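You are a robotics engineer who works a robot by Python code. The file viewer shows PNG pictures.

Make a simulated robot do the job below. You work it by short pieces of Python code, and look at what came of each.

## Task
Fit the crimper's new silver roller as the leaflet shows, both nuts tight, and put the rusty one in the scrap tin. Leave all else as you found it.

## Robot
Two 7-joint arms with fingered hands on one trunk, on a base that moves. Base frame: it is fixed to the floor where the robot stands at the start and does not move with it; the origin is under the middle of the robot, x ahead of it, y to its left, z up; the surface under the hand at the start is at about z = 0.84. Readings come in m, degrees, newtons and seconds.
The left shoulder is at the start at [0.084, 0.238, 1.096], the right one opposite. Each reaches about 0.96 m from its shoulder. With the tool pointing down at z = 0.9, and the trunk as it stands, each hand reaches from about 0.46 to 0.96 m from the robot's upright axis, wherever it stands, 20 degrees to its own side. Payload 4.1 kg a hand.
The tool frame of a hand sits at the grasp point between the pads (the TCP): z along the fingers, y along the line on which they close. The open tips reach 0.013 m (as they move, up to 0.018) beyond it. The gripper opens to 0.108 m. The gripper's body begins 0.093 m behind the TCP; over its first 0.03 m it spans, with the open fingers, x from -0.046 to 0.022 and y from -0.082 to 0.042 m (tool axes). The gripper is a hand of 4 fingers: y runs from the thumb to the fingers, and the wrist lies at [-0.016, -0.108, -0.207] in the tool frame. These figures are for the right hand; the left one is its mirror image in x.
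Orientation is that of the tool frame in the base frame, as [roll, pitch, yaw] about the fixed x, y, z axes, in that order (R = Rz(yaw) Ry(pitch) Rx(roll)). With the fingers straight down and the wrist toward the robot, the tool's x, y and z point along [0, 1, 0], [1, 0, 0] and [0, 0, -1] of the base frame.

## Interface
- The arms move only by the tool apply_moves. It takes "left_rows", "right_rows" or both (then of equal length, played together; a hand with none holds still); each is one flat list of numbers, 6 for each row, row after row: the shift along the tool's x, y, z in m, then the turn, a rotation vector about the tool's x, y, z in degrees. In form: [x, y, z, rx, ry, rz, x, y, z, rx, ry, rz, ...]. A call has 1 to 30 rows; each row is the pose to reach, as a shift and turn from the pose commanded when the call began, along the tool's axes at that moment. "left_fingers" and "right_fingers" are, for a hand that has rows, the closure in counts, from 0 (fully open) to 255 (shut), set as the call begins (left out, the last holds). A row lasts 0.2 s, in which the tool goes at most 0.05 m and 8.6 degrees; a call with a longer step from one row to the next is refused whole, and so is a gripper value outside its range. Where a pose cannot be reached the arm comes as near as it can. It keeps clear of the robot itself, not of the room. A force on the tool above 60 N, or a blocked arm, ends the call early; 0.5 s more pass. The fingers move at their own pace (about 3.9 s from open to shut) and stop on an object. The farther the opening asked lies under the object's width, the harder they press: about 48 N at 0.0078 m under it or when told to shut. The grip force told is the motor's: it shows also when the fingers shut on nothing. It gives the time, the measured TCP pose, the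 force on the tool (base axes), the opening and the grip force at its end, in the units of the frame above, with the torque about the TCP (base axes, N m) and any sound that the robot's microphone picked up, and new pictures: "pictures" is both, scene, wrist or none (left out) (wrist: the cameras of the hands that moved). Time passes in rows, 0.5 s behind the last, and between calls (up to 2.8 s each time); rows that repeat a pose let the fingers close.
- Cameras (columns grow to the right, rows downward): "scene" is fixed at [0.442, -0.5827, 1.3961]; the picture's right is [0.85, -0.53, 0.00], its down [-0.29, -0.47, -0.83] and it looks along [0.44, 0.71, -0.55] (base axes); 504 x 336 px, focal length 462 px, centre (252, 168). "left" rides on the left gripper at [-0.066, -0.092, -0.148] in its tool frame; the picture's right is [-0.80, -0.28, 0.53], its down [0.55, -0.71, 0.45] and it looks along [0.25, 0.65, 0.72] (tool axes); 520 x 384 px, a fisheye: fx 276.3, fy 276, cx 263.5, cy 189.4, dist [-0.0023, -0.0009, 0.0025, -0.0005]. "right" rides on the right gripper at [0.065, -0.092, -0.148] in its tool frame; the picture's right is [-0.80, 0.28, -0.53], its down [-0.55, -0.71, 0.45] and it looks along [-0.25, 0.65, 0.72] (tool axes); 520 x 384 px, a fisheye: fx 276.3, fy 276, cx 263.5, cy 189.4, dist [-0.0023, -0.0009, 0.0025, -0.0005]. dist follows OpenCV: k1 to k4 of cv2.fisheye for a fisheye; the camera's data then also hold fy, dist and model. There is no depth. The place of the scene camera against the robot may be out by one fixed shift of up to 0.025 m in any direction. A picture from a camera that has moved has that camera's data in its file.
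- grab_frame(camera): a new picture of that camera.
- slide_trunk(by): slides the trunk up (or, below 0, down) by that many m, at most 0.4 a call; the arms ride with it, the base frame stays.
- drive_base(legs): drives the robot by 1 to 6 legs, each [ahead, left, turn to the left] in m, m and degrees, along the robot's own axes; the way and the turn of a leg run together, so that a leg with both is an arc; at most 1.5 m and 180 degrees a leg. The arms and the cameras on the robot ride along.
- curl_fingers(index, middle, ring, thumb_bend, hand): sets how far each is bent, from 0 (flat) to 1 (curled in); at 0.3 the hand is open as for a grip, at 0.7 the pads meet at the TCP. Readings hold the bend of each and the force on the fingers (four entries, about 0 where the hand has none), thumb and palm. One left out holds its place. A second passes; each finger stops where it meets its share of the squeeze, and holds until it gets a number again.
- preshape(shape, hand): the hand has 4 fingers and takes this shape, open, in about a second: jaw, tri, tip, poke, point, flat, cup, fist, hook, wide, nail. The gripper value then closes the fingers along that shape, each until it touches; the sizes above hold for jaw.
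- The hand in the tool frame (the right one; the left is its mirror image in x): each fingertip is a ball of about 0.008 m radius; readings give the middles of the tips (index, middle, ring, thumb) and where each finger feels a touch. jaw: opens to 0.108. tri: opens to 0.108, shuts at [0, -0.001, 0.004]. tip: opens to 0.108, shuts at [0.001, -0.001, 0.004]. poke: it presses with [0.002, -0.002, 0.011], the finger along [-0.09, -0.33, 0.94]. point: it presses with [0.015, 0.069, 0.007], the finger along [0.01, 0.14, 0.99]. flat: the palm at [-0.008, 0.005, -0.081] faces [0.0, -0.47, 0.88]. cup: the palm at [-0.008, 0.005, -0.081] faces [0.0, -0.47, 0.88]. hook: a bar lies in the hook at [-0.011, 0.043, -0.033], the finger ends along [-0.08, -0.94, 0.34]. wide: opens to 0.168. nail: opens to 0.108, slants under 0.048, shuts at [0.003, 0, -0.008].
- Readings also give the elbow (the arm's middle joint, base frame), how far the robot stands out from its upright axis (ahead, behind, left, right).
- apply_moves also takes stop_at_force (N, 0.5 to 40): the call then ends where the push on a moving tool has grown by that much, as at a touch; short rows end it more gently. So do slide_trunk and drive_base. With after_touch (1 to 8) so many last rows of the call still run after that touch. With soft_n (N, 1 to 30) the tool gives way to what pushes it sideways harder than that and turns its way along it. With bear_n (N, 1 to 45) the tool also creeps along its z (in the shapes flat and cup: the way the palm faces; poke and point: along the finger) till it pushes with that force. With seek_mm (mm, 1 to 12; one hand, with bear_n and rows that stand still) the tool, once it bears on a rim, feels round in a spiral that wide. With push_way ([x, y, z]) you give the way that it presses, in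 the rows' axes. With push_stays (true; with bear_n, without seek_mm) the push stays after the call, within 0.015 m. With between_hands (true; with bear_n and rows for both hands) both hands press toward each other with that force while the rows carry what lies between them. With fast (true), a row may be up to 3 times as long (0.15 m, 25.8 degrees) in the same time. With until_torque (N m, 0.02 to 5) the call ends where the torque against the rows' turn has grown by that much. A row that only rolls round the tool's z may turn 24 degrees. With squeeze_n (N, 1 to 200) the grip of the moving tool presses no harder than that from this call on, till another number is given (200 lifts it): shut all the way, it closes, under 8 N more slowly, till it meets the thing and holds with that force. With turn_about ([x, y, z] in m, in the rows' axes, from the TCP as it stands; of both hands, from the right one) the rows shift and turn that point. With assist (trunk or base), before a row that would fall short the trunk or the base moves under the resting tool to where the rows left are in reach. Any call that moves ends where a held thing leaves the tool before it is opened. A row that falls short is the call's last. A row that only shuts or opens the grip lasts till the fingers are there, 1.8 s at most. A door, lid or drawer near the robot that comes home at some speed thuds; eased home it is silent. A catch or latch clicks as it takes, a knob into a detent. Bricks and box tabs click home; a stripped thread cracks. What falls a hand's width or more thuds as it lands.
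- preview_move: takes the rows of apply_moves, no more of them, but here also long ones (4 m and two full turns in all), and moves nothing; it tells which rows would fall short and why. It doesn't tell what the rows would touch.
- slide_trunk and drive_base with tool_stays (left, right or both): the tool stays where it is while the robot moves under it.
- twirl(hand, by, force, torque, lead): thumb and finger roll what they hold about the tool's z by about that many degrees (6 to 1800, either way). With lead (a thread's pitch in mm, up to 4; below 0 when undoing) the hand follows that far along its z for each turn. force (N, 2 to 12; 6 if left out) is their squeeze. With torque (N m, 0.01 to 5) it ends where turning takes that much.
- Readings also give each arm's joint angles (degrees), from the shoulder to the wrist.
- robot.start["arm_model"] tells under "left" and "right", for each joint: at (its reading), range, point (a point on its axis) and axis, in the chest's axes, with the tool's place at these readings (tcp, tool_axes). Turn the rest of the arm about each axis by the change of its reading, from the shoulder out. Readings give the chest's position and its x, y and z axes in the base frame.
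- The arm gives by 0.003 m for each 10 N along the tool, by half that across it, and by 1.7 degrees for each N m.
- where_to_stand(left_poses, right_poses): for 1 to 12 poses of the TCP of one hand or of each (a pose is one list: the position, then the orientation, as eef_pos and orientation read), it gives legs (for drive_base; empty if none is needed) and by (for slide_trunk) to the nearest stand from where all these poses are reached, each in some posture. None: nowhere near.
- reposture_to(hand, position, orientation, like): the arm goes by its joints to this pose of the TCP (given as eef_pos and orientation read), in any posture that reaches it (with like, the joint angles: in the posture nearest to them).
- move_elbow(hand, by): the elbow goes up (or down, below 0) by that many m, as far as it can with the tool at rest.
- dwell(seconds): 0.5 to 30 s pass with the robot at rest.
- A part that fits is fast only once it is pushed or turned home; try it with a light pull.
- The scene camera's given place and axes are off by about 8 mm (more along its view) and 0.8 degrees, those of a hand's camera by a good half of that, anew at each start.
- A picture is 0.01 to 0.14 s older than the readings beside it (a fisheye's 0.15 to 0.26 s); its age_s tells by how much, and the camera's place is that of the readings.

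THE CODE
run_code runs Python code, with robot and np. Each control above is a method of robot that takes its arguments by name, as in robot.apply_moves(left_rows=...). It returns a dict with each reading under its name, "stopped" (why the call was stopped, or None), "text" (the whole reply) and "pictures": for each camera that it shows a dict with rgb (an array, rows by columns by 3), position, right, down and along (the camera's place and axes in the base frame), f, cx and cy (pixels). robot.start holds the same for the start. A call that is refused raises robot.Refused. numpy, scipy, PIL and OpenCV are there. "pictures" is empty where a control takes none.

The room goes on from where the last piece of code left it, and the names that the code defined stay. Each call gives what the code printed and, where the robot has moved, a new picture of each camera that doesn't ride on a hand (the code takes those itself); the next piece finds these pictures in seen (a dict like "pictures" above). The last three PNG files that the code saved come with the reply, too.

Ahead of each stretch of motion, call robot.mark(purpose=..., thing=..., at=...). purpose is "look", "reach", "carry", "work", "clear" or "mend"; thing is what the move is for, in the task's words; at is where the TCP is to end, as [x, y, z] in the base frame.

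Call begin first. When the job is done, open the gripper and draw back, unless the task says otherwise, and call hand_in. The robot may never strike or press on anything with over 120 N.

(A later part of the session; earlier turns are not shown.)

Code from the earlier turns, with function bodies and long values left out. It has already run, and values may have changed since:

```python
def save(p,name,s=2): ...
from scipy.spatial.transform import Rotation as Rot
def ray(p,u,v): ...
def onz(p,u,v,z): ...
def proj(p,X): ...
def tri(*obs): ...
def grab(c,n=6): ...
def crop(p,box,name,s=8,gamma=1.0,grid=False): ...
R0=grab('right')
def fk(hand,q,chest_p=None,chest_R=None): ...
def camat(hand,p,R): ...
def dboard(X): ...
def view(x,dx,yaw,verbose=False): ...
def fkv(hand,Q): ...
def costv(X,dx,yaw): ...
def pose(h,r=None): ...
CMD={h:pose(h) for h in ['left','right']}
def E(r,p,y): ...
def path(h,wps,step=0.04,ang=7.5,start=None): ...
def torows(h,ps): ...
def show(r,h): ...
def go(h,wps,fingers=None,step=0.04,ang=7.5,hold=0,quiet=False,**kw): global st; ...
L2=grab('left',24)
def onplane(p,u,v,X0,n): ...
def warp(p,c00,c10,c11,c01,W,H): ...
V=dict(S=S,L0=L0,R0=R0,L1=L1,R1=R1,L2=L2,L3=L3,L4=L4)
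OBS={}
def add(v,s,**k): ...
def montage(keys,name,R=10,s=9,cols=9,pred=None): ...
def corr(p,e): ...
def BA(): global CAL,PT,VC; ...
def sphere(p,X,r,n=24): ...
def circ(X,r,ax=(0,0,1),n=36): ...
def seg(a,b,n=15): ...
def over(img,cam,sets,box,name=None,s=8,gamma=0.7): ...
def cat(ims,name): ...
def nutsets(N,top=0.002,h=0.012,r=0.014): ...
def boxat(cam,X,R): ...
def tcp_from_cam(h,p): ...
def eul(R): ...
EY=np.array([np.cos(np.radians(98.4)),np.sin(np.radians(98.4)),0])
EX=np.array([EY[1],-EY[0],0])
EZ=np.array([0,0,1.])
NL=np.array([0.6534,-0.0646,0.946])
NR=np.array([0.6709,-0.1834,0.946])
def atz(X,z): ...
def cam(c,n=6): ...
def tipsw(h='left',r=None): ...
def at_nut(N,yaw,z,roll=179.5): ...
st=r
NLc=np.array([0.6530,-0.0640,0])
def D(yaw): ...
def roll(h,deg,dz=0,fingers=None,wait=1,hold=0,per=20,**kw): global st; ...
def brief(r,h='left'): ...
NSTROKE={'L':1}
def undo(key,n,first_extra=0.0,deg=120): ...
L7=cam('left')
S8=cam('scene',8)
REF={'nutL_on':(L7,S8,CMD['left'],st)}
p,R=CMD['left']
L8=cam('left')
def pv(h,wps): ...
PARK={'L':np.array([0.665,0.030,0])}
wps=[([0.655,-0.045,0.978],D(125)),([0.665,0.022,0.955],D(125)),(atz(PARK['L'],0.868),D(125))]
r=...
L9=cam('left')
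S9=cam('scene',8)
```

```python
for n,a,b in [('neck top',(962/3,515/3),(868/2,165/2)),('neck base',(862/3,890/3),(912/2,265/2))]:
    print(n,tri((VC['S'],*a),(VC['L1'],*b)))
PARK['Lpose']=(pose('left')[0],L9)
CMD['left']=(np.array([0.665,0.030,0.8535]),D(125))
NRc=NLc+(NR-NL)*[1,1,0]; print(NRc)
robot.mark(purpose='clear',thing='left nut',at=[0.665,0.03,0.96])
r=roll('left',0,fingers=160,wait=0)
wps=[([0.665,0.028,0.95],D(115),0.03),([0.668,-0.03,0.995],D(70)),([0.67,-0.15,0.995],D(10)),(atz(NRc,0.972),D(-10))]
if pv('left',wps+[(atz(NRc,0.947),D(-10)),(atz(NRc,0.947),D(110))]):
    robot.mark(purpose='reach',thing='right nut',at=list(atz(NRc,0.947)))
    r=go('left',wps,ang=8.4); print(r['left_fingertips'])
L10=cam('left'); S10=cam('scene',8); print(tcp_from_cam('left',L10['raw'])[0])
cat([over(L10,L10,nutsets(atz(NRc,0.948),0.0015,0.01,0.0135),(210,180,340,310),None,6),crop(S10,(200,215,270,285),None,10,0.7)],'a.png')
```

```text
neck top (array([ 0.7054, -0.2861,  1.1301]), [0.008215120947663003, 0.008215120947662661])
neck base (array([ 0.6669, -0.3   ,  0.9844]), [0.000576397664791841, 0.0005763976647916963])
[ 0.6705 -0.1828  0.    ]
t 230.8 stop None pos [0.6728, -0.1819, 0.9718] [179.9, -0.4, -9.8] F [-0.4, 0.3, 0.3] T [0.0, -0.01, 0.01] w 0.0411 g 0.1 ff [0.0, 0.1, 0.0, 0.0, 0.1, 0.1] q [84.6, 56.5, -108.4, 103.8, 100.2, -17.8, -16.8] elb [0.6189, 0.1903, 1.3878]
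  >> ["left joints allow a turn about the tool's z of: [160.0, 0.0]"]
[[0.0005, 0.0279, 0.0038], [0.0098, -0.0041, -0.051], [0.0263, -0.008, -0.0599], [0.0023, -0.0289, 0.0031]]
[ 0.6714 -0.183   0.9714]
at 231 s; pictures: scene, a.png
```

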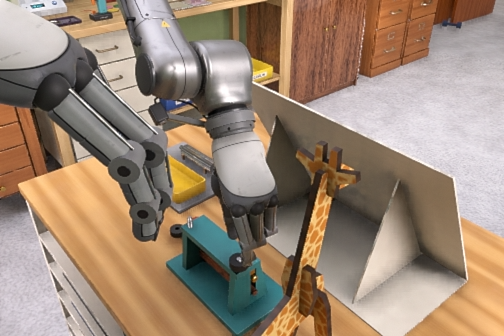

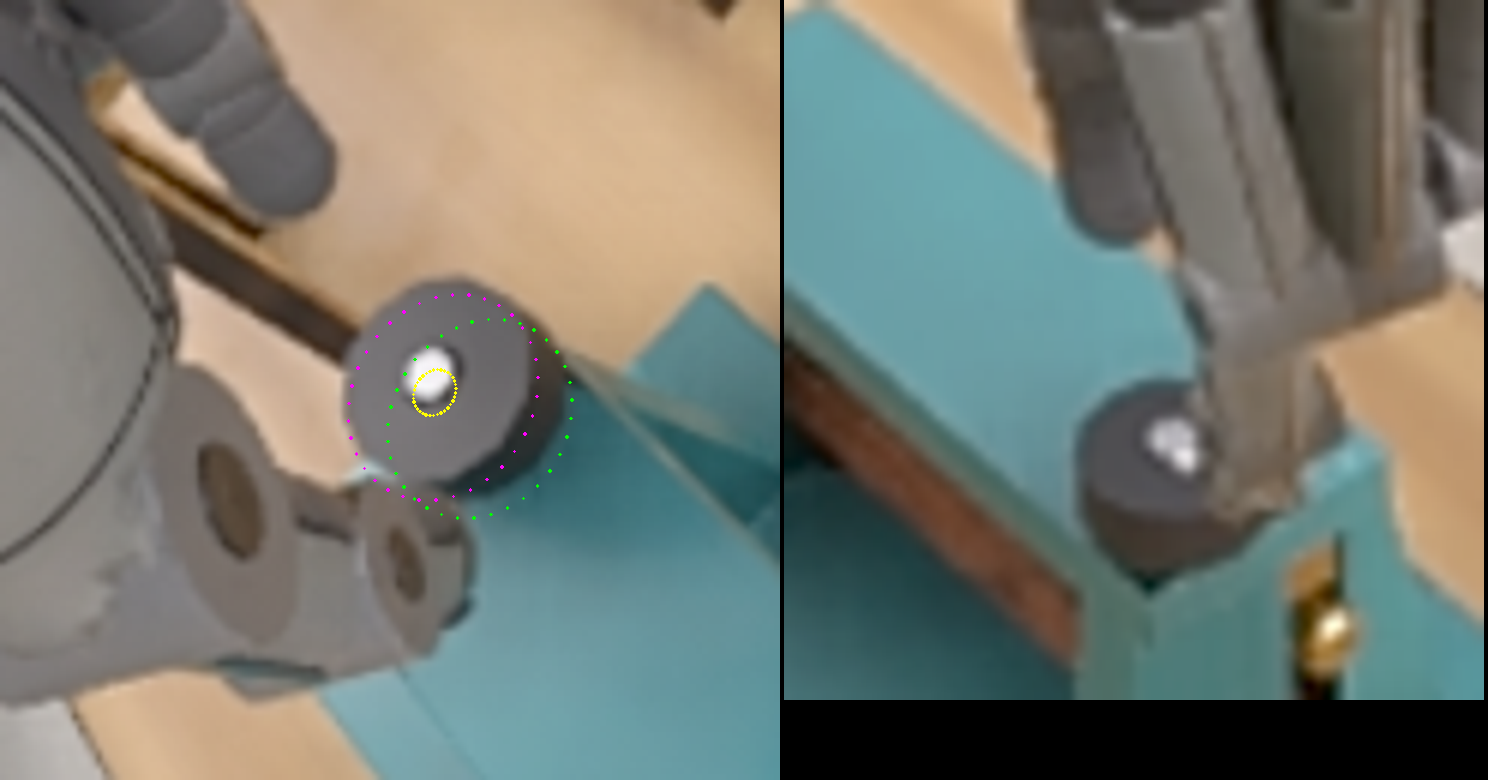

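```python
NRc=np.array([0.6695,-0.1838,0])
r=go('left',[(atz(NRc,0.9470),D(-2))],step=0.008); 
print(robot.preview_move(left_rows=sum([[0,0,0,0,0,-20*i] for i in range(1,7)],[]))['text'])
robot.mark(purpose='work',thing='right nut',at=list(atz(NRc,0.947)))
r=roll('left',0,fingers=255,wait=1,hold=1,squeeze_n=12); brief(r)
```

```text
t 232.1 stop None pos [0.6701, -0.1826, 0.9464] [-179.8, -0.2, -1.9] F [-0.1, 0.1, 0.2] T [0.0, -0.03, 0.0] w 0.0411 g 0.0 ff [0.0, 0.1, 0.0, 0.0, 0.0, 0.0] q [80.2, 56.2, -110.7, 104.6, 69.0, -13.9, 16.2] elb [0.619, 0.197, 1.3576]
  >> ["left joints allow a turn about the tool's z of: [0.0, -160.0]"]
every row is in reach
left fingertips at the last pose, as now bent (base frame): [[0.695, -0.17, 0.943], [0.662, -0.176, 0.998], [0.651, -0.163, 1.007], [0.644, -0.195, 0.943]]
234.2 None [0.6714, -0.1842, 0.9468] [-179.9, -0.2, -2.0] F [0.22, -1.12, 0.15] T [-0.03, 0.01, 0.0] w 0.0208 ff [13.0, 0.0, 0.1, 11.0] touch [[0.0006, 0.0134, 0.0052], [0.0, -0.0144, 0.0029]]
at 234 s; pictures: scene
```

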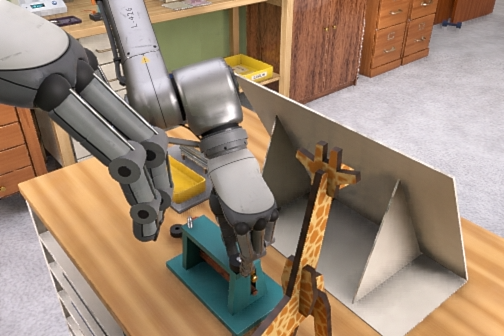

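```python
r=roll('left',115,dz=0.0015,wait=0,hold=2,per=15); brief(r); NSTROKE['R']=1; print(r['left_joint angles'])
F=np.array(r['left_mean force'])
if not r['stopped'] and np.hypot(*F[:2])<6: print(undo('R',3,0,115))
L11=cam('left'); S11=cam('scene',8); R11=cam('right',4); save(R11,'r.png')
cat([over(L11,L11,nutsets(atz(NRc,0.948),0.0015,0.01,0.0135),(210,180,340,310),None,6),crop(S11,(200,215,270,285),None,10,0.7)],'a.png')
```

```text
236.7 None [0.6705, -0.1834, 0.946] [180.0, -0.2, 113.3] F [2.82, 0.25, -0.94] T [-0.01, -0.05, -0.05] w 0.0203 ff [13.0, 0.0, 0.1, 10.5] touch [[0.0009, 0.0132, 0.0045], [0.0007, -0.014, 0.0033]]
[52.8, 34.3, -70.7, 103.0, 30.7, -109.4, 125.4]
243.7 None [0.6711, -0.1826, 0.9494] [179.8, 0.1, 112.7] F [0.84, 0.09, -1.31] T [0.02, 0.04, 0.02] w 0.0252 ff [9.5, 0.0, 0.0, 9.4] touch [[0.0011, 0.0144, 0.003], [0.0006, -0.0129, 0.0031]]
250.4 None [0.6708, -0.1828, 0.9497] [179.7, 0.0, 113.0] F [2.63, 1.29, -1.81] T [0.05, -0.02, -0.01] w 0.0241 ff [12.0, 0.1, 0.0, 9.2] touch [[0.0002, 0.0138, 0.0034], [-0.0002, -0.0132, 0.0027]]
256.6 None [0.6711, -0.1841, 0.9485] [179.8, 0.2, 113.1] F [3.12, -0.08, -1.94] T [-0.01, -0.04, -0.03] w 0.0228 ff [12.6, 0.2, 0.0, 10.0] touch [[-0.0015, 0.014, 0.0042], [0.0006, -0.0142, 0.0024]]
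False
at 257 s; pictures: scene, r.png, a.png
```

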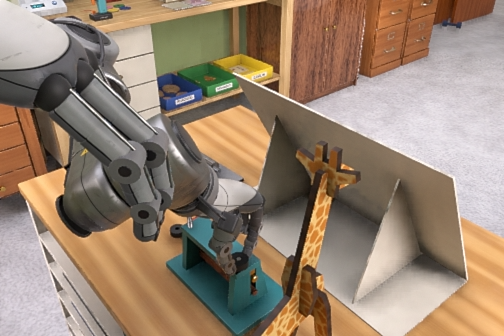

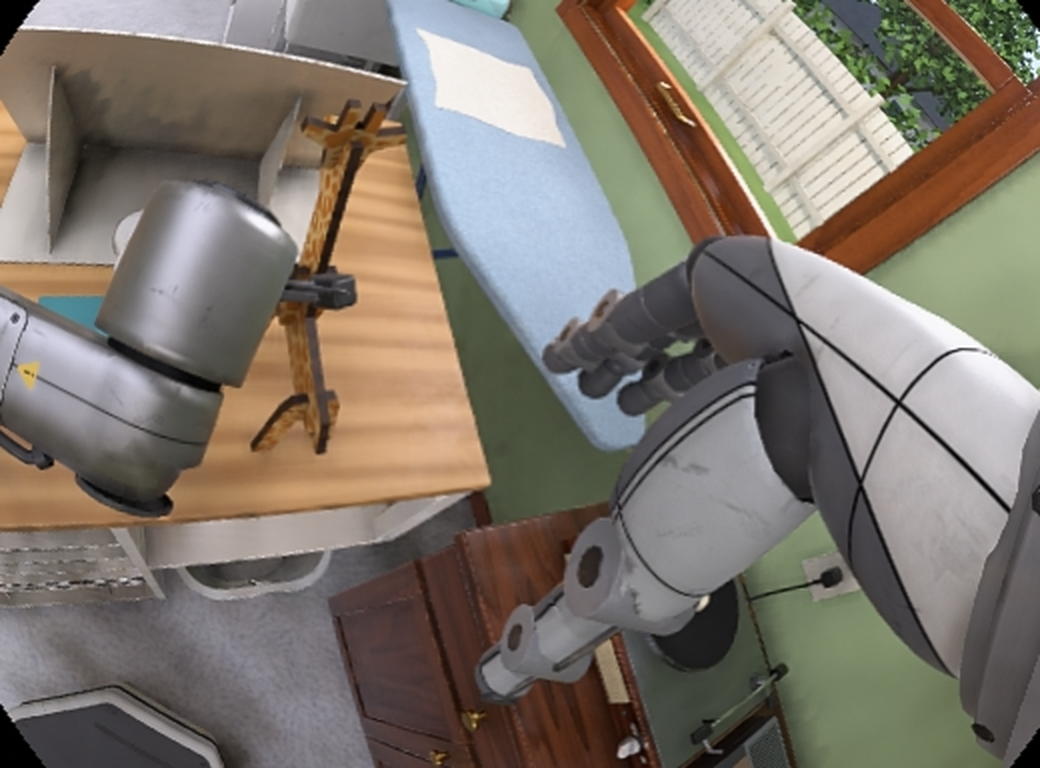

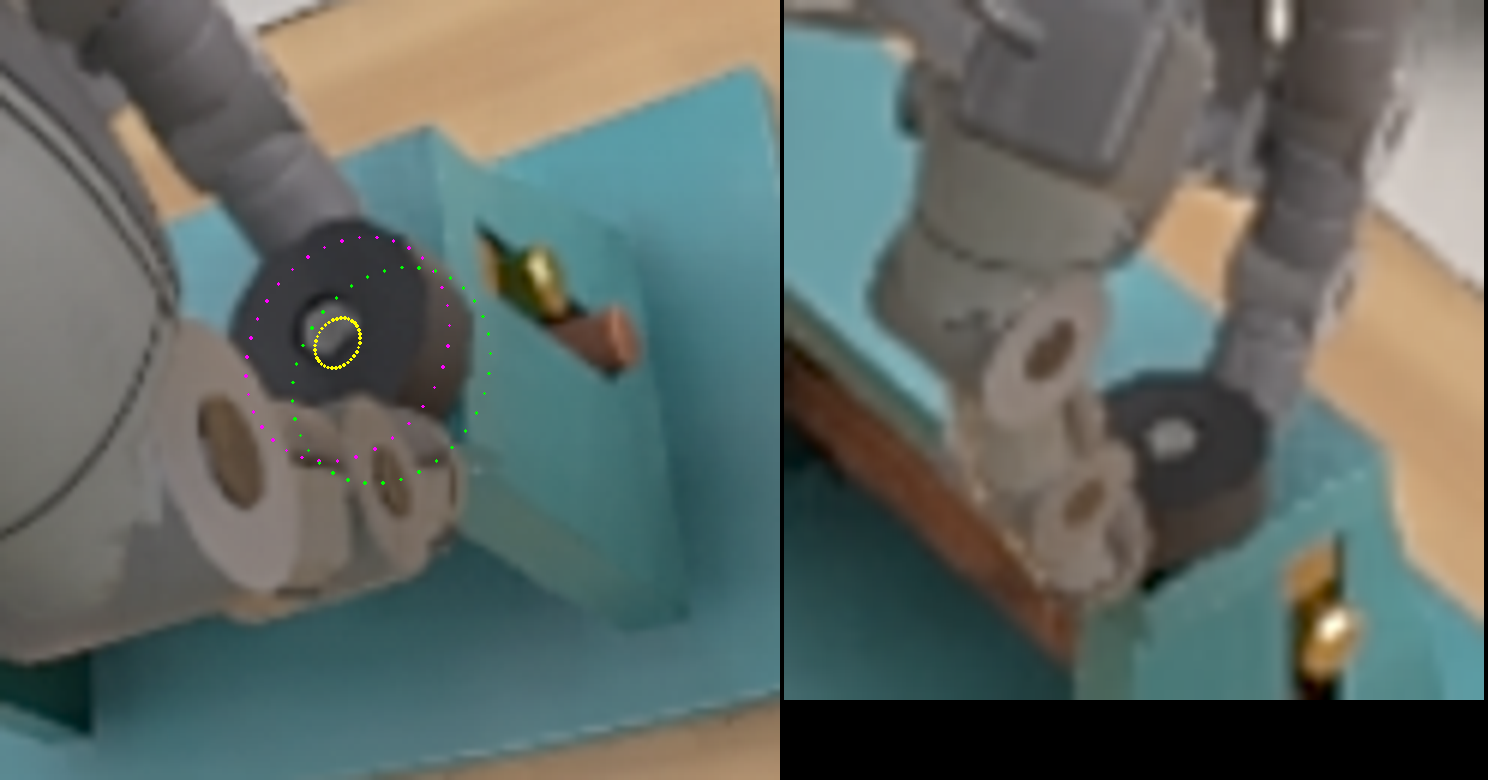

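```python
def roll(h,deg,dz=0,fingers=None,wait=1,hold=0,per=20,dxy=(0,0),**kw):
    global st
    p,R=CMD[h]; d=R.T@np.array([dxy[0],dxy[1],0])+[0,0,-dz]
    n=max(1,int(np.ceil(abs(deg)/per))); rows=[0.]*6*wait
    for i in range(1,n+1): rows+=[0,0,-dz*i/n,0,0,-deg*i/n]
    for i in range(hold+(1 if any(dxy) else 0)): rows+=[float(d[0]),float(d[1]),float(d[2]),0,0,-deg]
    a={h+'_rows':rows}
    if fingers is not None: a[h+'_fingers']=fingers
    r=robot.apply_moves(**a,**kw); st=r
    if r['stopped'] or 'bear_n' in kw: CMD[h]=pose(h,r)
    else: CMD[h]=(p+R@d,R@Rot.from_euler('z',-deg,degrees=True).as_matrix())
    return r
def undo(key,n,deg=115,dxy=(0,0),minn=0):
    for i in range(n):
        r=roll('left',-deg,dz=-0.0018+0.0015*deg/360,fingers=168,dxy=dxy if i==0 else (0,0))
        if r['stopped']: brief(r); return False
        r=roll('left',deg,dz=0.0018,fingers=255,hold=2,squeeze_n=10); NSTROKE[key]=NSTROKE.get(key,0)+1; brief(r)
        F=np.array(r['left_mean force'])
        if r['stopped'] or np.hypot(F[0],F[1])>7 or r['left_grip_width']<0.018: return False
        if F[2]>-0.9: return True
    return False
print(undo('R',10,115,(0.001,0)),NSTROKE)
L11=cam('left'); S11=cam('scene',8)
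cat([over(L11,L11,nutsets(atz(NRc,0.948),0.0015,0.01,0.0135),(210,180,340,310),None,6),crop(S11,(200,215,270,285),None,10,0.7)],'a.png')
```

```text
262.8 None [0.6717, -0.1826, 0.9504] [179.8, 0.2, 113.0] F [0.74, 2.84, -2.32] T [0.0, 0.02, 0.0] w 0.0203 ff [10.4, 0.0, 0.0, 8.6] touch [[-0.0002, 0.0135, 0.0045], [0.0013, -0.014, 0.0033]]
268.8 None [0.6703, -0.1827, 0.9483] [179.8, -0.1, 113.1] F [0.2, 3.37, -0.86] T [-0.02, 0.0, -0.03] w 0.0218 ff [9.3, 0.1, 0.0, 8.5] touch [[-0.0003, 0.0128, 0.0035], [-0.0002, -0.0141, 0.0034]]
True {'L': 3, 'R': 6}
at 269 s; pictures: scene, a.png
```

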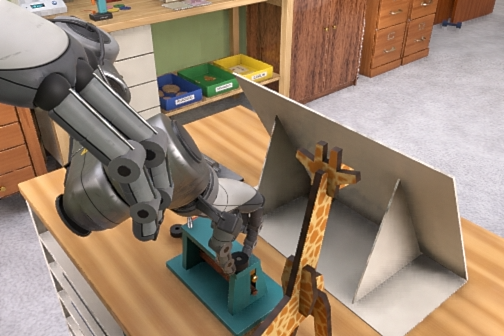

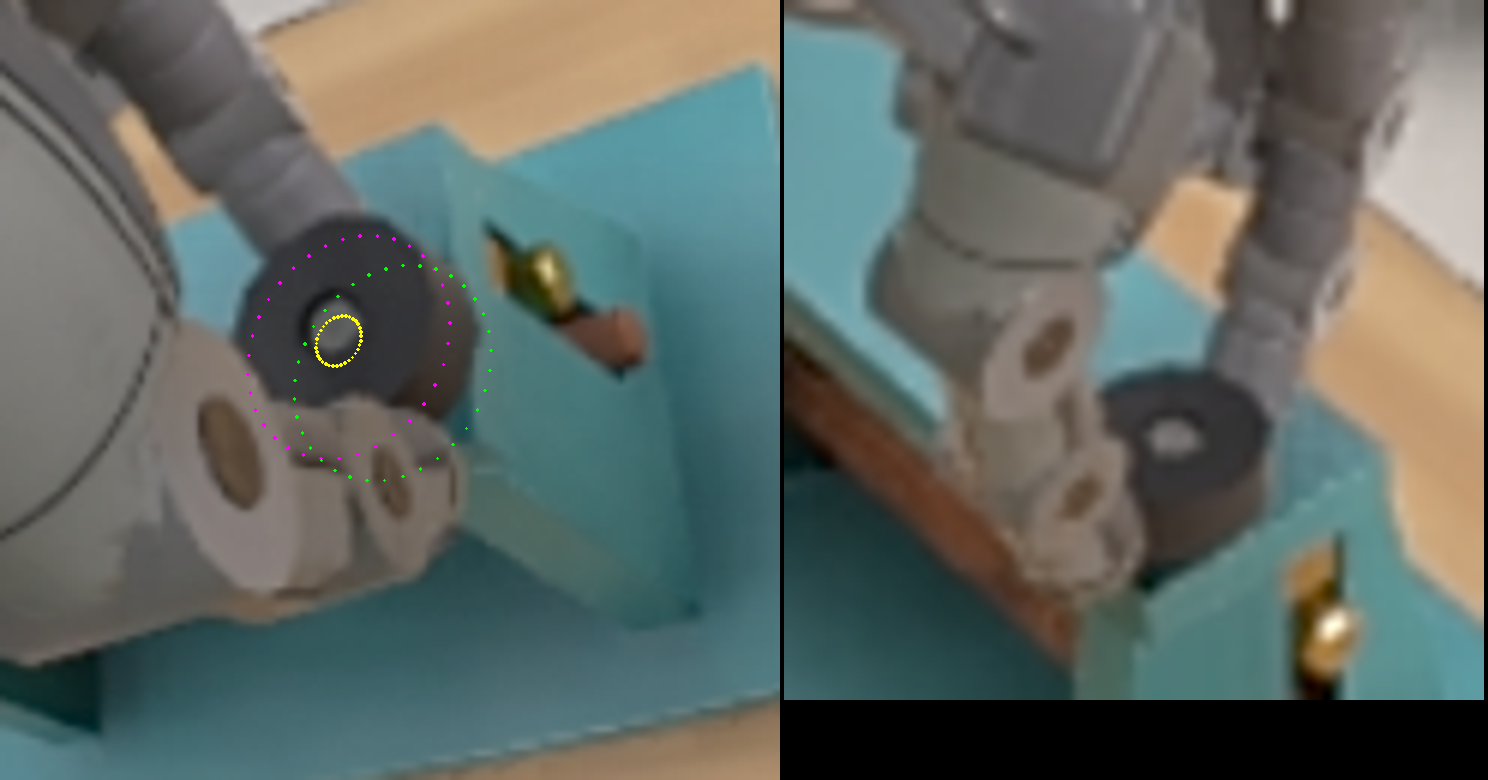

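```python
def undo(key,n,deg=115,dxy=(0,0),minn=0):
    for i in range(n):
        r=roll('left',-deg,dz=-0.0018+0.0015*deg/360,fingers=168,dxy=dxy if i==0 else (0,0))
        if r['stopped']: brief(r); return False
        r=roll('left',deg,dz=0.0018,fingers=255,hold=2,squeeze_n=10); NSTROKE[key]=NSTROKE.get(key,0)+1; brief(r)
        F=np.array(r['left_mean force'])
        if r['stopped'] or np.hypot(F[0],F[1])>7 or r['left_grip_width']<0.018: return False
        if F[2]>(-0.8 if NSTROKE[key]>=minn else -0.2): return True
    return False
print(undo('R',9,115,(0.0,0.0008),minn=10),NSTROKE)
L11=cam('left'); S11=cam('scene',8)
cat([over(L11,L11,nutsets(atz(NRc,0.948),0.0015,0.01,0.0135),(210,180,340,310),None,6),crop(S11,(200,215,270,285),None,10,0.7)],'a.png')
```

```text
275.0 None [0.6698, -0.182, 0.9497] [179.8, 0.1, 113.1] F [0.62, 2.7, -2.27] T [-0.02, 0.02, -0.05] w 0.0221 ff [9.9, 0.1, 0.0, 8.7] touch [[0.0007, 0.0132, 0.0026], [0.0002, -0.0136, 0.0031]]
281.1 None [0.6702, -0.1817, 0.951] [179.8, -0.1, 113.0] F [0.22, 3.57, -1.81] T [0.03, 0.02, -0.01] w 0.0218 ff [9.5, 0.0, 0.0, 8.5] touch [[-0.0005, 0.0128, 0.0039], [-0.0009, -0.0143, 0.0029]]
287.2 None [0.6706, -0.1825, 0.9522] [179.8, 0.0, 113.2] F [1.58, 1.31, -2.09] T [-0.01, -0.01, -0.03] w 0.0218 ff [9.2, 0.1, 0.0, 7.8] touch [[0.0002, 0.0128, 0.004], [0.0015, -0.0137, 0.0031]]
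293.5 None [0.6722, -0.1821, 0.9521] [179.7, -0.3, 113.1] F [1.34, 0.85, -2.66] T [0.02, -0.01, -0.05] w 0.0222 ff [10.0, 0.1, 0.1, 8.4] touch [[-0.0009, 0.0132, 0.0036], [0.001, -0.0135, 0.0035]]
299.5 None [0.6705, -0.182, 0.9532] [179.7, 0.1, 113.3] F [0.4, 2.06, -1.31] T [0.02, 0.02, -0.04] w 0.0222 ff [9.1, 0.0, 0.0, 8.9] touch [[0.0005, 0.0131, 0.0039], [0.0002, -0.0139, 0.0035]]
305.6 None [0.6701, -0.1834, 0.9526] [179.7, -0.1, 113.1] F [-0.06, 2.8, -0.01] T [0.02, 0.02, 0.02] w 0.0225 ff [5.9, 0.1, 0.0, 4.8] touch [[-0.0007, 0.0123, 0.005], [-0.001, -0.0138, 0.0033]]
True {'L': 3, 'R': 12}
at 306 s; pictures: scene, a.png
```

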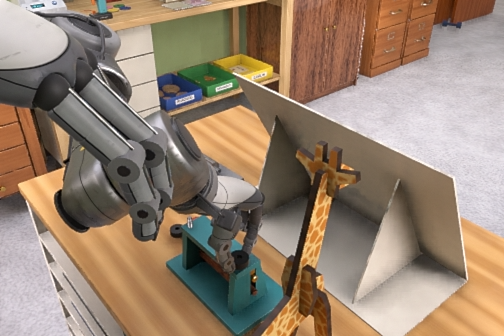

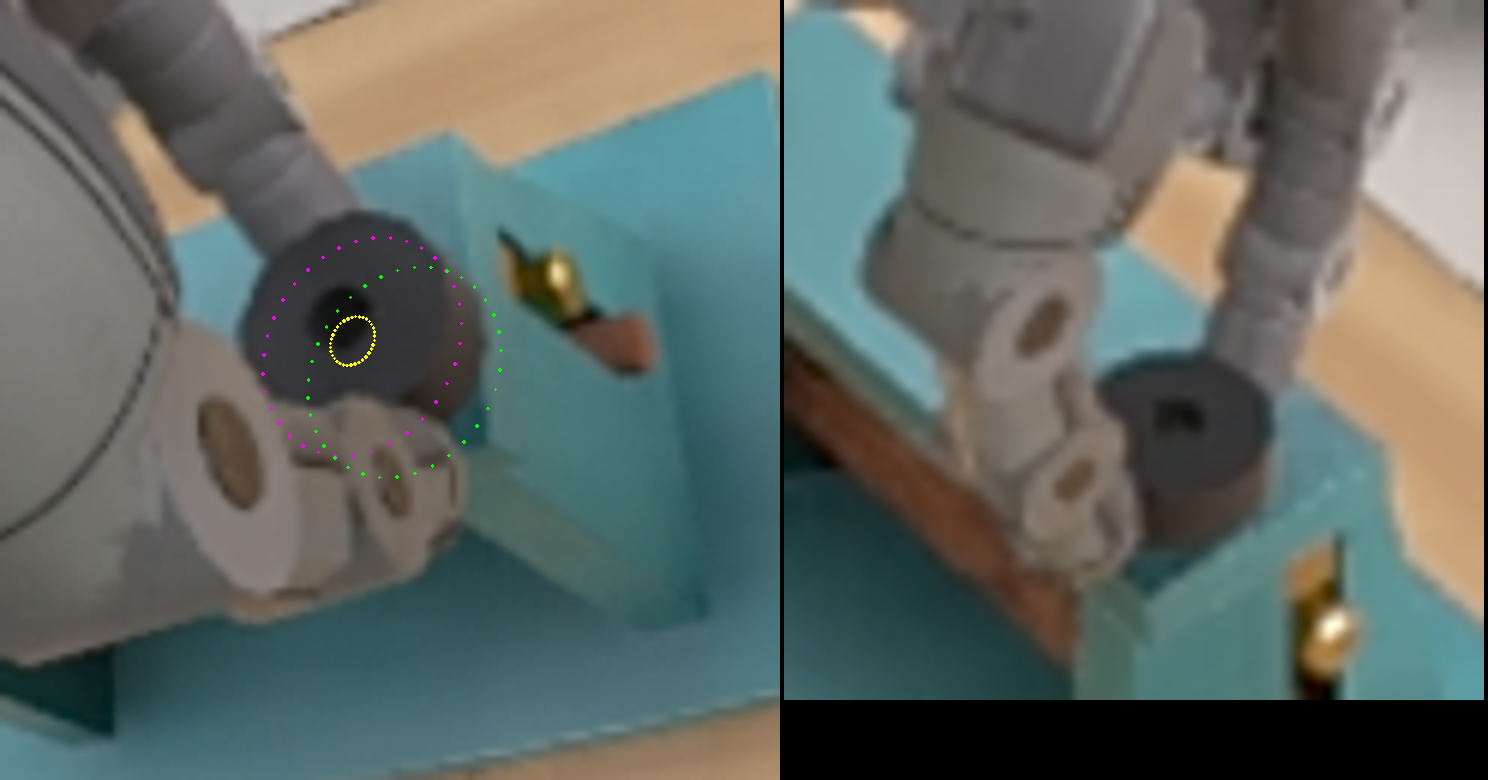

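```python
REF['nutR_on']=(L11,S11,CMD['left'],st)
PARK['R']=np.array([0.59,0.02,0])
robot.mark(purpose='carry',thing='right nut',at=list(atz(PARK['R'],0.854)))
p,R=CMD['left']; print(p,eul(R))
r=go('left',[(p+[0,0.001,0.003],R),(p+[0,0.001,0.018],R)],step=0.004,stop_at_force=4.5); brief(r)
L8=cam('left'); S9=cam('scene',8); REF['nutR_up']=(L8,S9,CMD['left'],st)
cat([over(L8,L8,[],(210,180,340,310),None,6),crop(S9,(200,215,270,285),None,10,0.7)],'a.png')
if not r['stopped'] and r['left_grip_width']>0.018:
    wps=[([0.655,-0.165,0.985],D(113)),([0.60,-0.04,0.975],D(113)),(atz(PARK['R'],0.92),D(113)),(atz(PARK['R'],0.862),D(113))]
    if pv('left',wps):
        go('left',wps,step=0.03)
        r=go('left',[(atz(PARK['R'],0.85),D(113))],step=0.002,stop_at_force=2); brief(r)
    L12=cam('left'); save(L12,'l.png')
```

```text
[ 0.6705 -0.183   0.9538] [-180.    0.  113.]
t 307.7 stop None pos [0.6711, -0.1819, 0.9723] [179.7, -0.1, 113.1] F [-0.2, -0.5, 0.9] T [0.01, -0.01, -0.02] w 0.0219 g 4.2 ff [3.6, 0.0, 0.0, 0.0, 3.8, 0.0] q [54.1, 35.4, -69.5, 105.4, 32.3, -111.4, 125.1] elb [0.5781, 0.1312, 1.1743]
  >> ["left joints allow a turn about the tool's z of: [110.0, -40.0]"]
307.7 None [0.6711, -0.1819, 0.9723] [179.7, -0.1, 113.1] F [-0.2, -0.5, 0.9] T [0.01, -0.01, -0.02] w 0.0219 ff [3.6, 0.0, 0.0, 3.8] touch [[-0.0024, 0.0127, 0.0047], [-0.0005, -0.0136, 0.0029]]
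t 310.9 stop None pos [0.5924, 0.0215, 0.8614] [179.8, -0.1, 113.1] F [0.1, -0.2, 0.0] T [-0.01, -0.01, -0.01] w 0.0215 g 4.4 ff [3.7, 0.0, 0.0, 0.0, 3.8, 0.0] q [44.0, 58.2, -94.4, 126.5, 19.5, -97.8, 145.7] elb [0.5594, 0.3011, 1.1969]
  >> ["left joints allow a turn about the tool's z of: [360.0, -40.0]"]
t 312.6 stop stopped in row 6 (left hand): the force on the tool changed by as much as was asked; the commanded pose now lies on the row's line, as far along as the tool got pos [0.5915, 0.0208, 0.8537] [179.8, -0.1, 113.1] F [-0.2, 0.1, 1.4] T [-0.02, 0.0, -0.01] w 0.0236 g 5.7 ff [4.7, 0.0, 0.0, 0.0, 4.6, 0.0] q [44.3, 57.7, -95.4, 125.6, 19.3, -97.1, 146.4] elb [0.56, 0.2988, 1.1961]
  >> ["left joints allow a turn about the tool's z of: [360.0, -40.0]", "stopped in row 6 (left hand): the force on the tool changed by as much as was asked; the commanded pose now lies on the row's line, as far along as the tool got"]
312.6 stopped in row 6 (left hand): the force on the tool changed by as much as was asked; the commanded pose now lies on the row's line, as far along as the tool got [0.5915, 0.0208, 0.8537] [179.8, -0.1, 113.1] F [-0.2, 0.1, 1.4] T [-0.02, 0.0, -0.01] w 0.0236 ff [4.7, 0.0, 0.0, 4.6] touch [[-0.0017, 0.0133, 0.0043], [-0.0013, -0.0148, 0.0022]]
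at 313 s; pictures: scene, a.png, l.png
```

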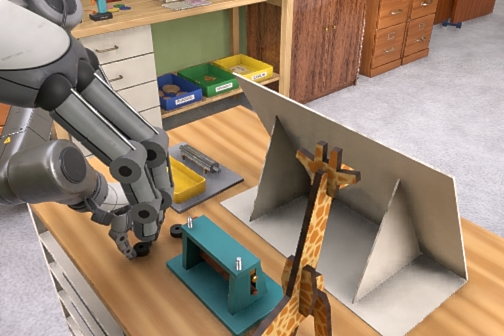

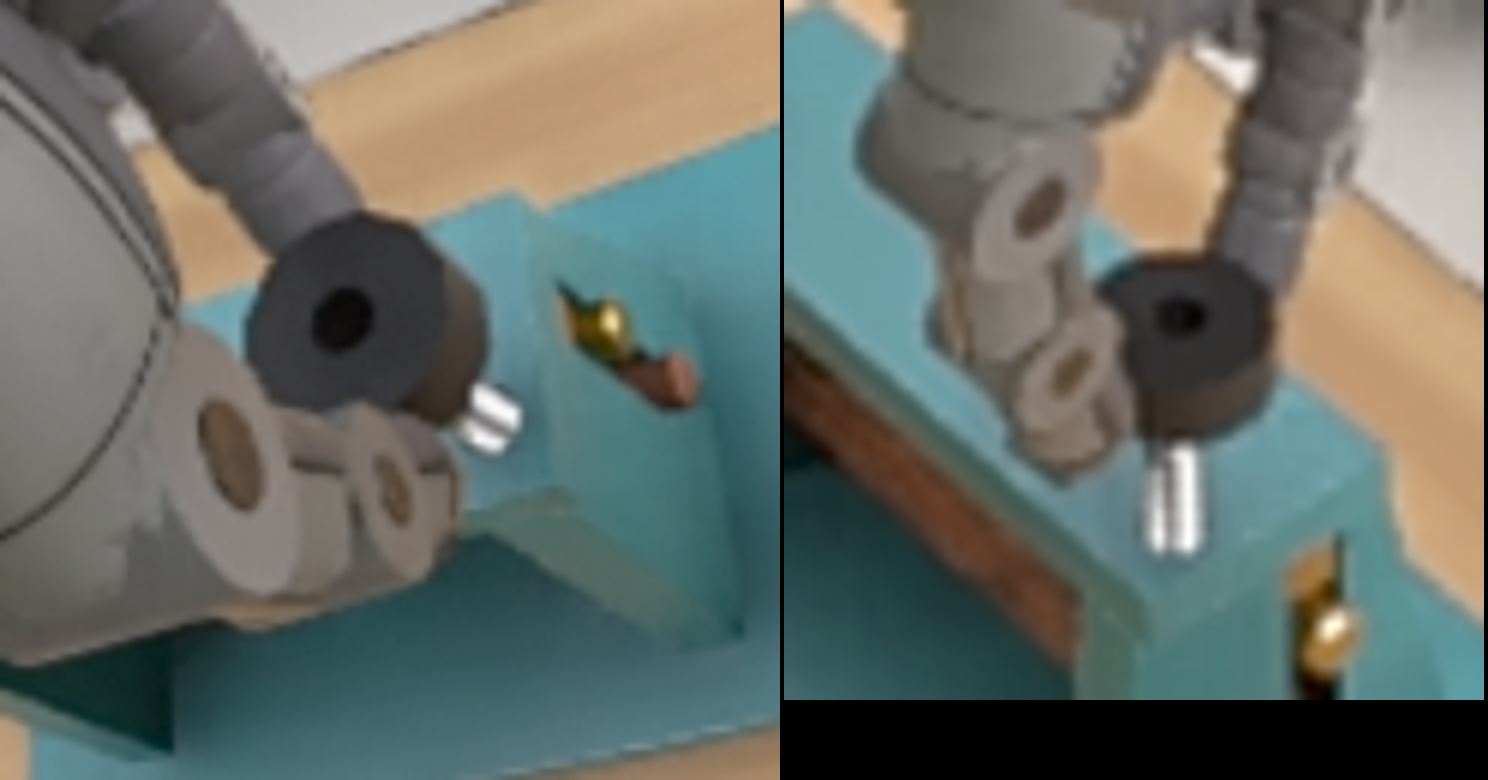

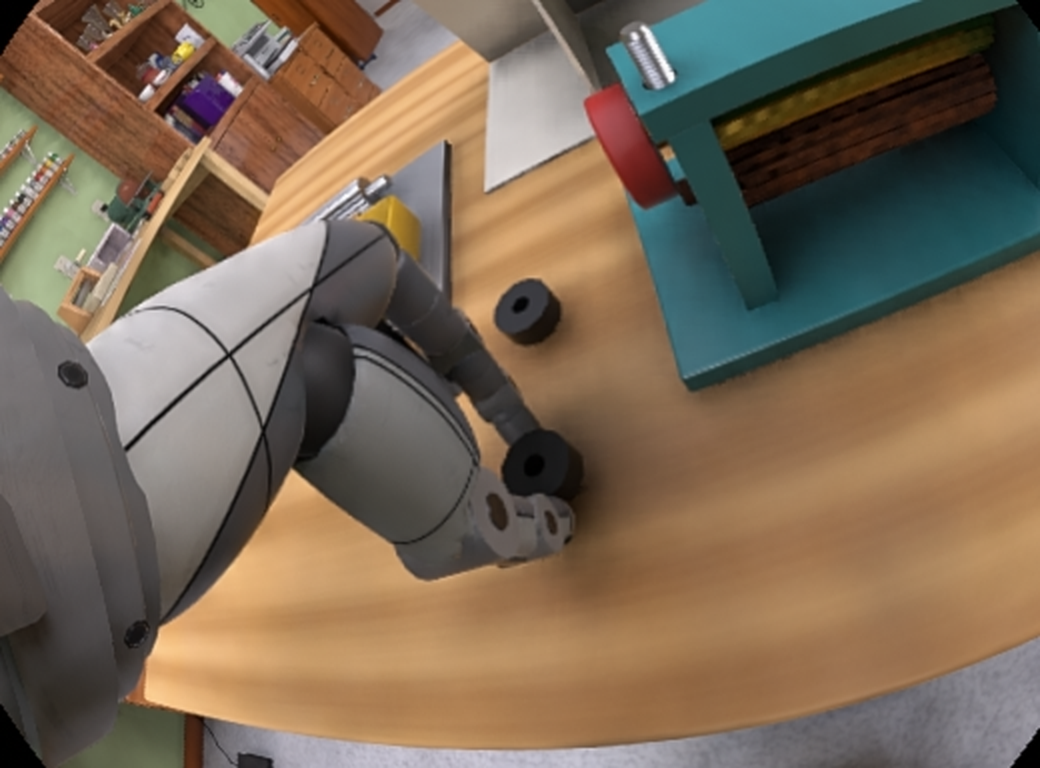

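```python
PARK['Rpose']=(pose('left')[0],L12)
S12=cam('scene',12); R12=cam('right',12)
V['L9']=L9['raw']; V['L12']=L12['raw']; V['L8']=L8['raw']; V['L10']=L10['raw']
add('L9',2,NL=(735,346),Tfl=(691,246),Tnl=(703,494),Bnl=(689,654),Snl=(525,254),F1=(691,191),Mfr=(495,159))
add('L12',2,NL=(632,32),Tfl=(605,49),Tnl=(641,119),Bnl=(681,376),Snl=(484,190),Mfr=(446,139))
OBS['L8','Tfr']=np.array([210+518/6,180+190/6]); OBS['L8','Tnr']=np.array([210+555/6,180+486/6])
OBS['L10','NR']=np.array([210+430/6,180+371/6]); OBS['L10','Bnr']=np.array([210+708/6,180+282/6])
OBS['S','Tnl']=np.array([160+(1001-784)/10,190+365/10]); OBS['S','Tnr']=np.array([200+(1146-784)/10,215+603/10])
for k in [('S','NL'),('S','NR'),('L0','NL'),('R0','NL'),('R1','NL'),('R1','NR')]: OBS[k]=OBS[k]+({'S':(0,-0.6),'L0':(0.2,-0.5),'R0':(0.6,-0.6),'R1':(0,-0.3)}[k[0]])
BA()
```

```text
rms 0.6930837173611044
{'S': array([-0.0011,  0.0051, -0.0079,  0.0166,  0.0005,  0.0002]), 'L': array([ 0.0006,  0.004 , -0.0063, -0.0062, -0.0063, -0.0031]), 'R': array([-0.0054, -0.0014,  0.0037, -0.002 ,  0.0033, -0.0008])}
sdL [0.0007 0.0006 0.0011 0.0024 0.0024 0.002 ]
S [ 0.  0. -0. -0. -0. -0.]
L0 [ 0.0001  0.0005  0.0002 -0.0021 -0.0003  0.001 ]
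R0 [-0.0004 -0.0003  0.0003  0.0006 -0.0005  0.0001]
L1 [-0.0001 -0.0006  0.0004  0.002  -0.0009  0.0009]
R1 [ 0.0002  0.0005 -0.0001 -0.0013  0.0008 -0.0004]
L2 [ 0.0005 -0.0001 -0.001   0.0002  0.0084 -0.0008]
L3 [-0.0006 -0.0007  0.0003  0.0009 -0.0022 -0.0008]
L4 [-0.0005 -0.0002  0.0006  0.0006 -0.0007 -0.0006]
L9 [ 0.0017 -0.0001 -0.0003 -0.0003  0.0002 -0.0007]
L12 [-0.0002  0.0004 -0.0018 -0.0006  0.0006  0.0004]
L8 [ 0.0001  0.0009 -0.0001 -0.001   0.0002  0.0001]
L10 [-0.      0.0007 -0.0001 -0.0007 -0.0001  0.0001]
Bfl [ 0.7217 -0.0192  0.8505] [0.0013 0.0009 0.0018]
Bfr [ 0.7499 -0.2056  0.85  ] [0.0023 0.0013 0.004 ]
Bnl [ 0.6145 -0.0356  0.8499] [0.0007 0.0007 0.0014]
Bnr [ 0.6426 -0.2215  0.851 ] [0.0009 0.0008 0.0017]
F1 [ 0.7958 -0.0113  0.8414] [0.0012 0.0009 0.0015]
F2 [ 0.8246 -0.2618  0.8419] [0.0016 0.0011 0.0021]
Mfr [0.8585 0.1156 0.8451] [0.001  0.001  0.0014]
Mnl [0.6525 0.297  0.844 ] [0.0015 0.0012 0.002 ]
Mnr [0.6926 0.0844 0.8447] [0.001  0.0009 0.0015]
NL [ 0.6526 -0.0644  0.9476] [0.0007 0.0006 0.001 ]
NR [ 0.6699 -0.1831  0.9493] [0.0008 0.0006 0.0013]
Snl [0.7749 0.0709 0.842 ] [0.0011 0.0009 0.0014]
Snr [ 0.8248 -0.3478  0.8384] [0.0036 0.0036 0.0056]
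Tfl [ 0.683  -0.0509  0.932 ] [0.0008 0.0006 0.0011]
Tfr [ 0.7035 -0.1866  0.9321] [0.0009 0.0007 0.0013]
Tnl [ 0.6392 -0.0572  0.9309] [0.0007 0.0006 0.0011]
Tnr [ 0.6609 -0.1912  0.929 ] [0.0015 0.002  0.0034]
at 313 s; pictures: none, as the robot has not moved
```

```python
O=np.array([0.6820,-0.1206,0])
def W(x,y,z): return O+x*EX+y*EY+z*EZ
def loc(X): d=np.array(X)-O; return np.array([d@EX,d@EY,d[2]])
for n in ['Bfl','Bfr','Bnl','Bnr','NL','NR','Tfl','Tfr','Tnl','Tnr']: print(n,loc(PT[n]))
def rect(x0,x1,y0,y1,z): return np.vstack([seg(W(x0,y0,z),W(x0,y1,z),30),seg(W(x1,y0,z),W(x1,y1,z),30),seg(W(x0,y0,z),W(x1,y0,z)),seg(W(x0,y1,z),W(x1,y1,z))])
def model(zl=0.882,zu=0.906,rr=0.013):
    return [rect(-0.033,0.0112,-0.069,0.069,0.9317),rect(-0.033,0.0112,-0.069,0.069,0.9237),
     np.vstack([circ(W(0,y,zl),r,EY) for y,r in [(-.053,rr),(.053,rr),(-.072,.004),(.072,.004)]]),
     np.vstack([circ(W(0,y,zu),r,EY) for y,r in [(-.053,rr),(.053,rr),(-.072,.004)]]),
     rect(-0.054,0.054,-0.094,0.094,0.85),
     np.vstack([circ(W(0,y,zu),r,EY) for y,r in [(.072,.019),(.084,.019)]])]
m=model()
over(L12,VC['L12'],m,(280,0,520,200),'a.png',6,0.6)
cat([over(S12,VC['S'],m,(160,205,290,336),None,7),over(L8,VC['L8'],m,(270,180,370,310),None,7)],'b.png')
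cat([over(L2,VC['L2'],m,(440,190,520,330),None,7),over(R0,VC['R0'],m,(200,110,330,250),None,7)],'c.png')
```

```text
Bfl [0.0541 0.0945 0.8505]
Bfr [ 0.0548 -0.094   0.85  ]
Bnl [-0.0543  0.0939  0.8499]
Bnr [-0.0537 -0.0941  0.851 ]
NL [-0.0209  0.0599  0.9476]
NR [-0.0211 -0.0601  0.9493]
Tfl [0.0111 0.0688 0.932 ]
Tfr [ 0.0117 -0.0685  0.9321]
Tnl [-0.0331  0.0689  0.9309]
Tnr [-0.0312 -0.0667  0.929 ]
at 313 s; pictures: a.png, b.png, c.png
```

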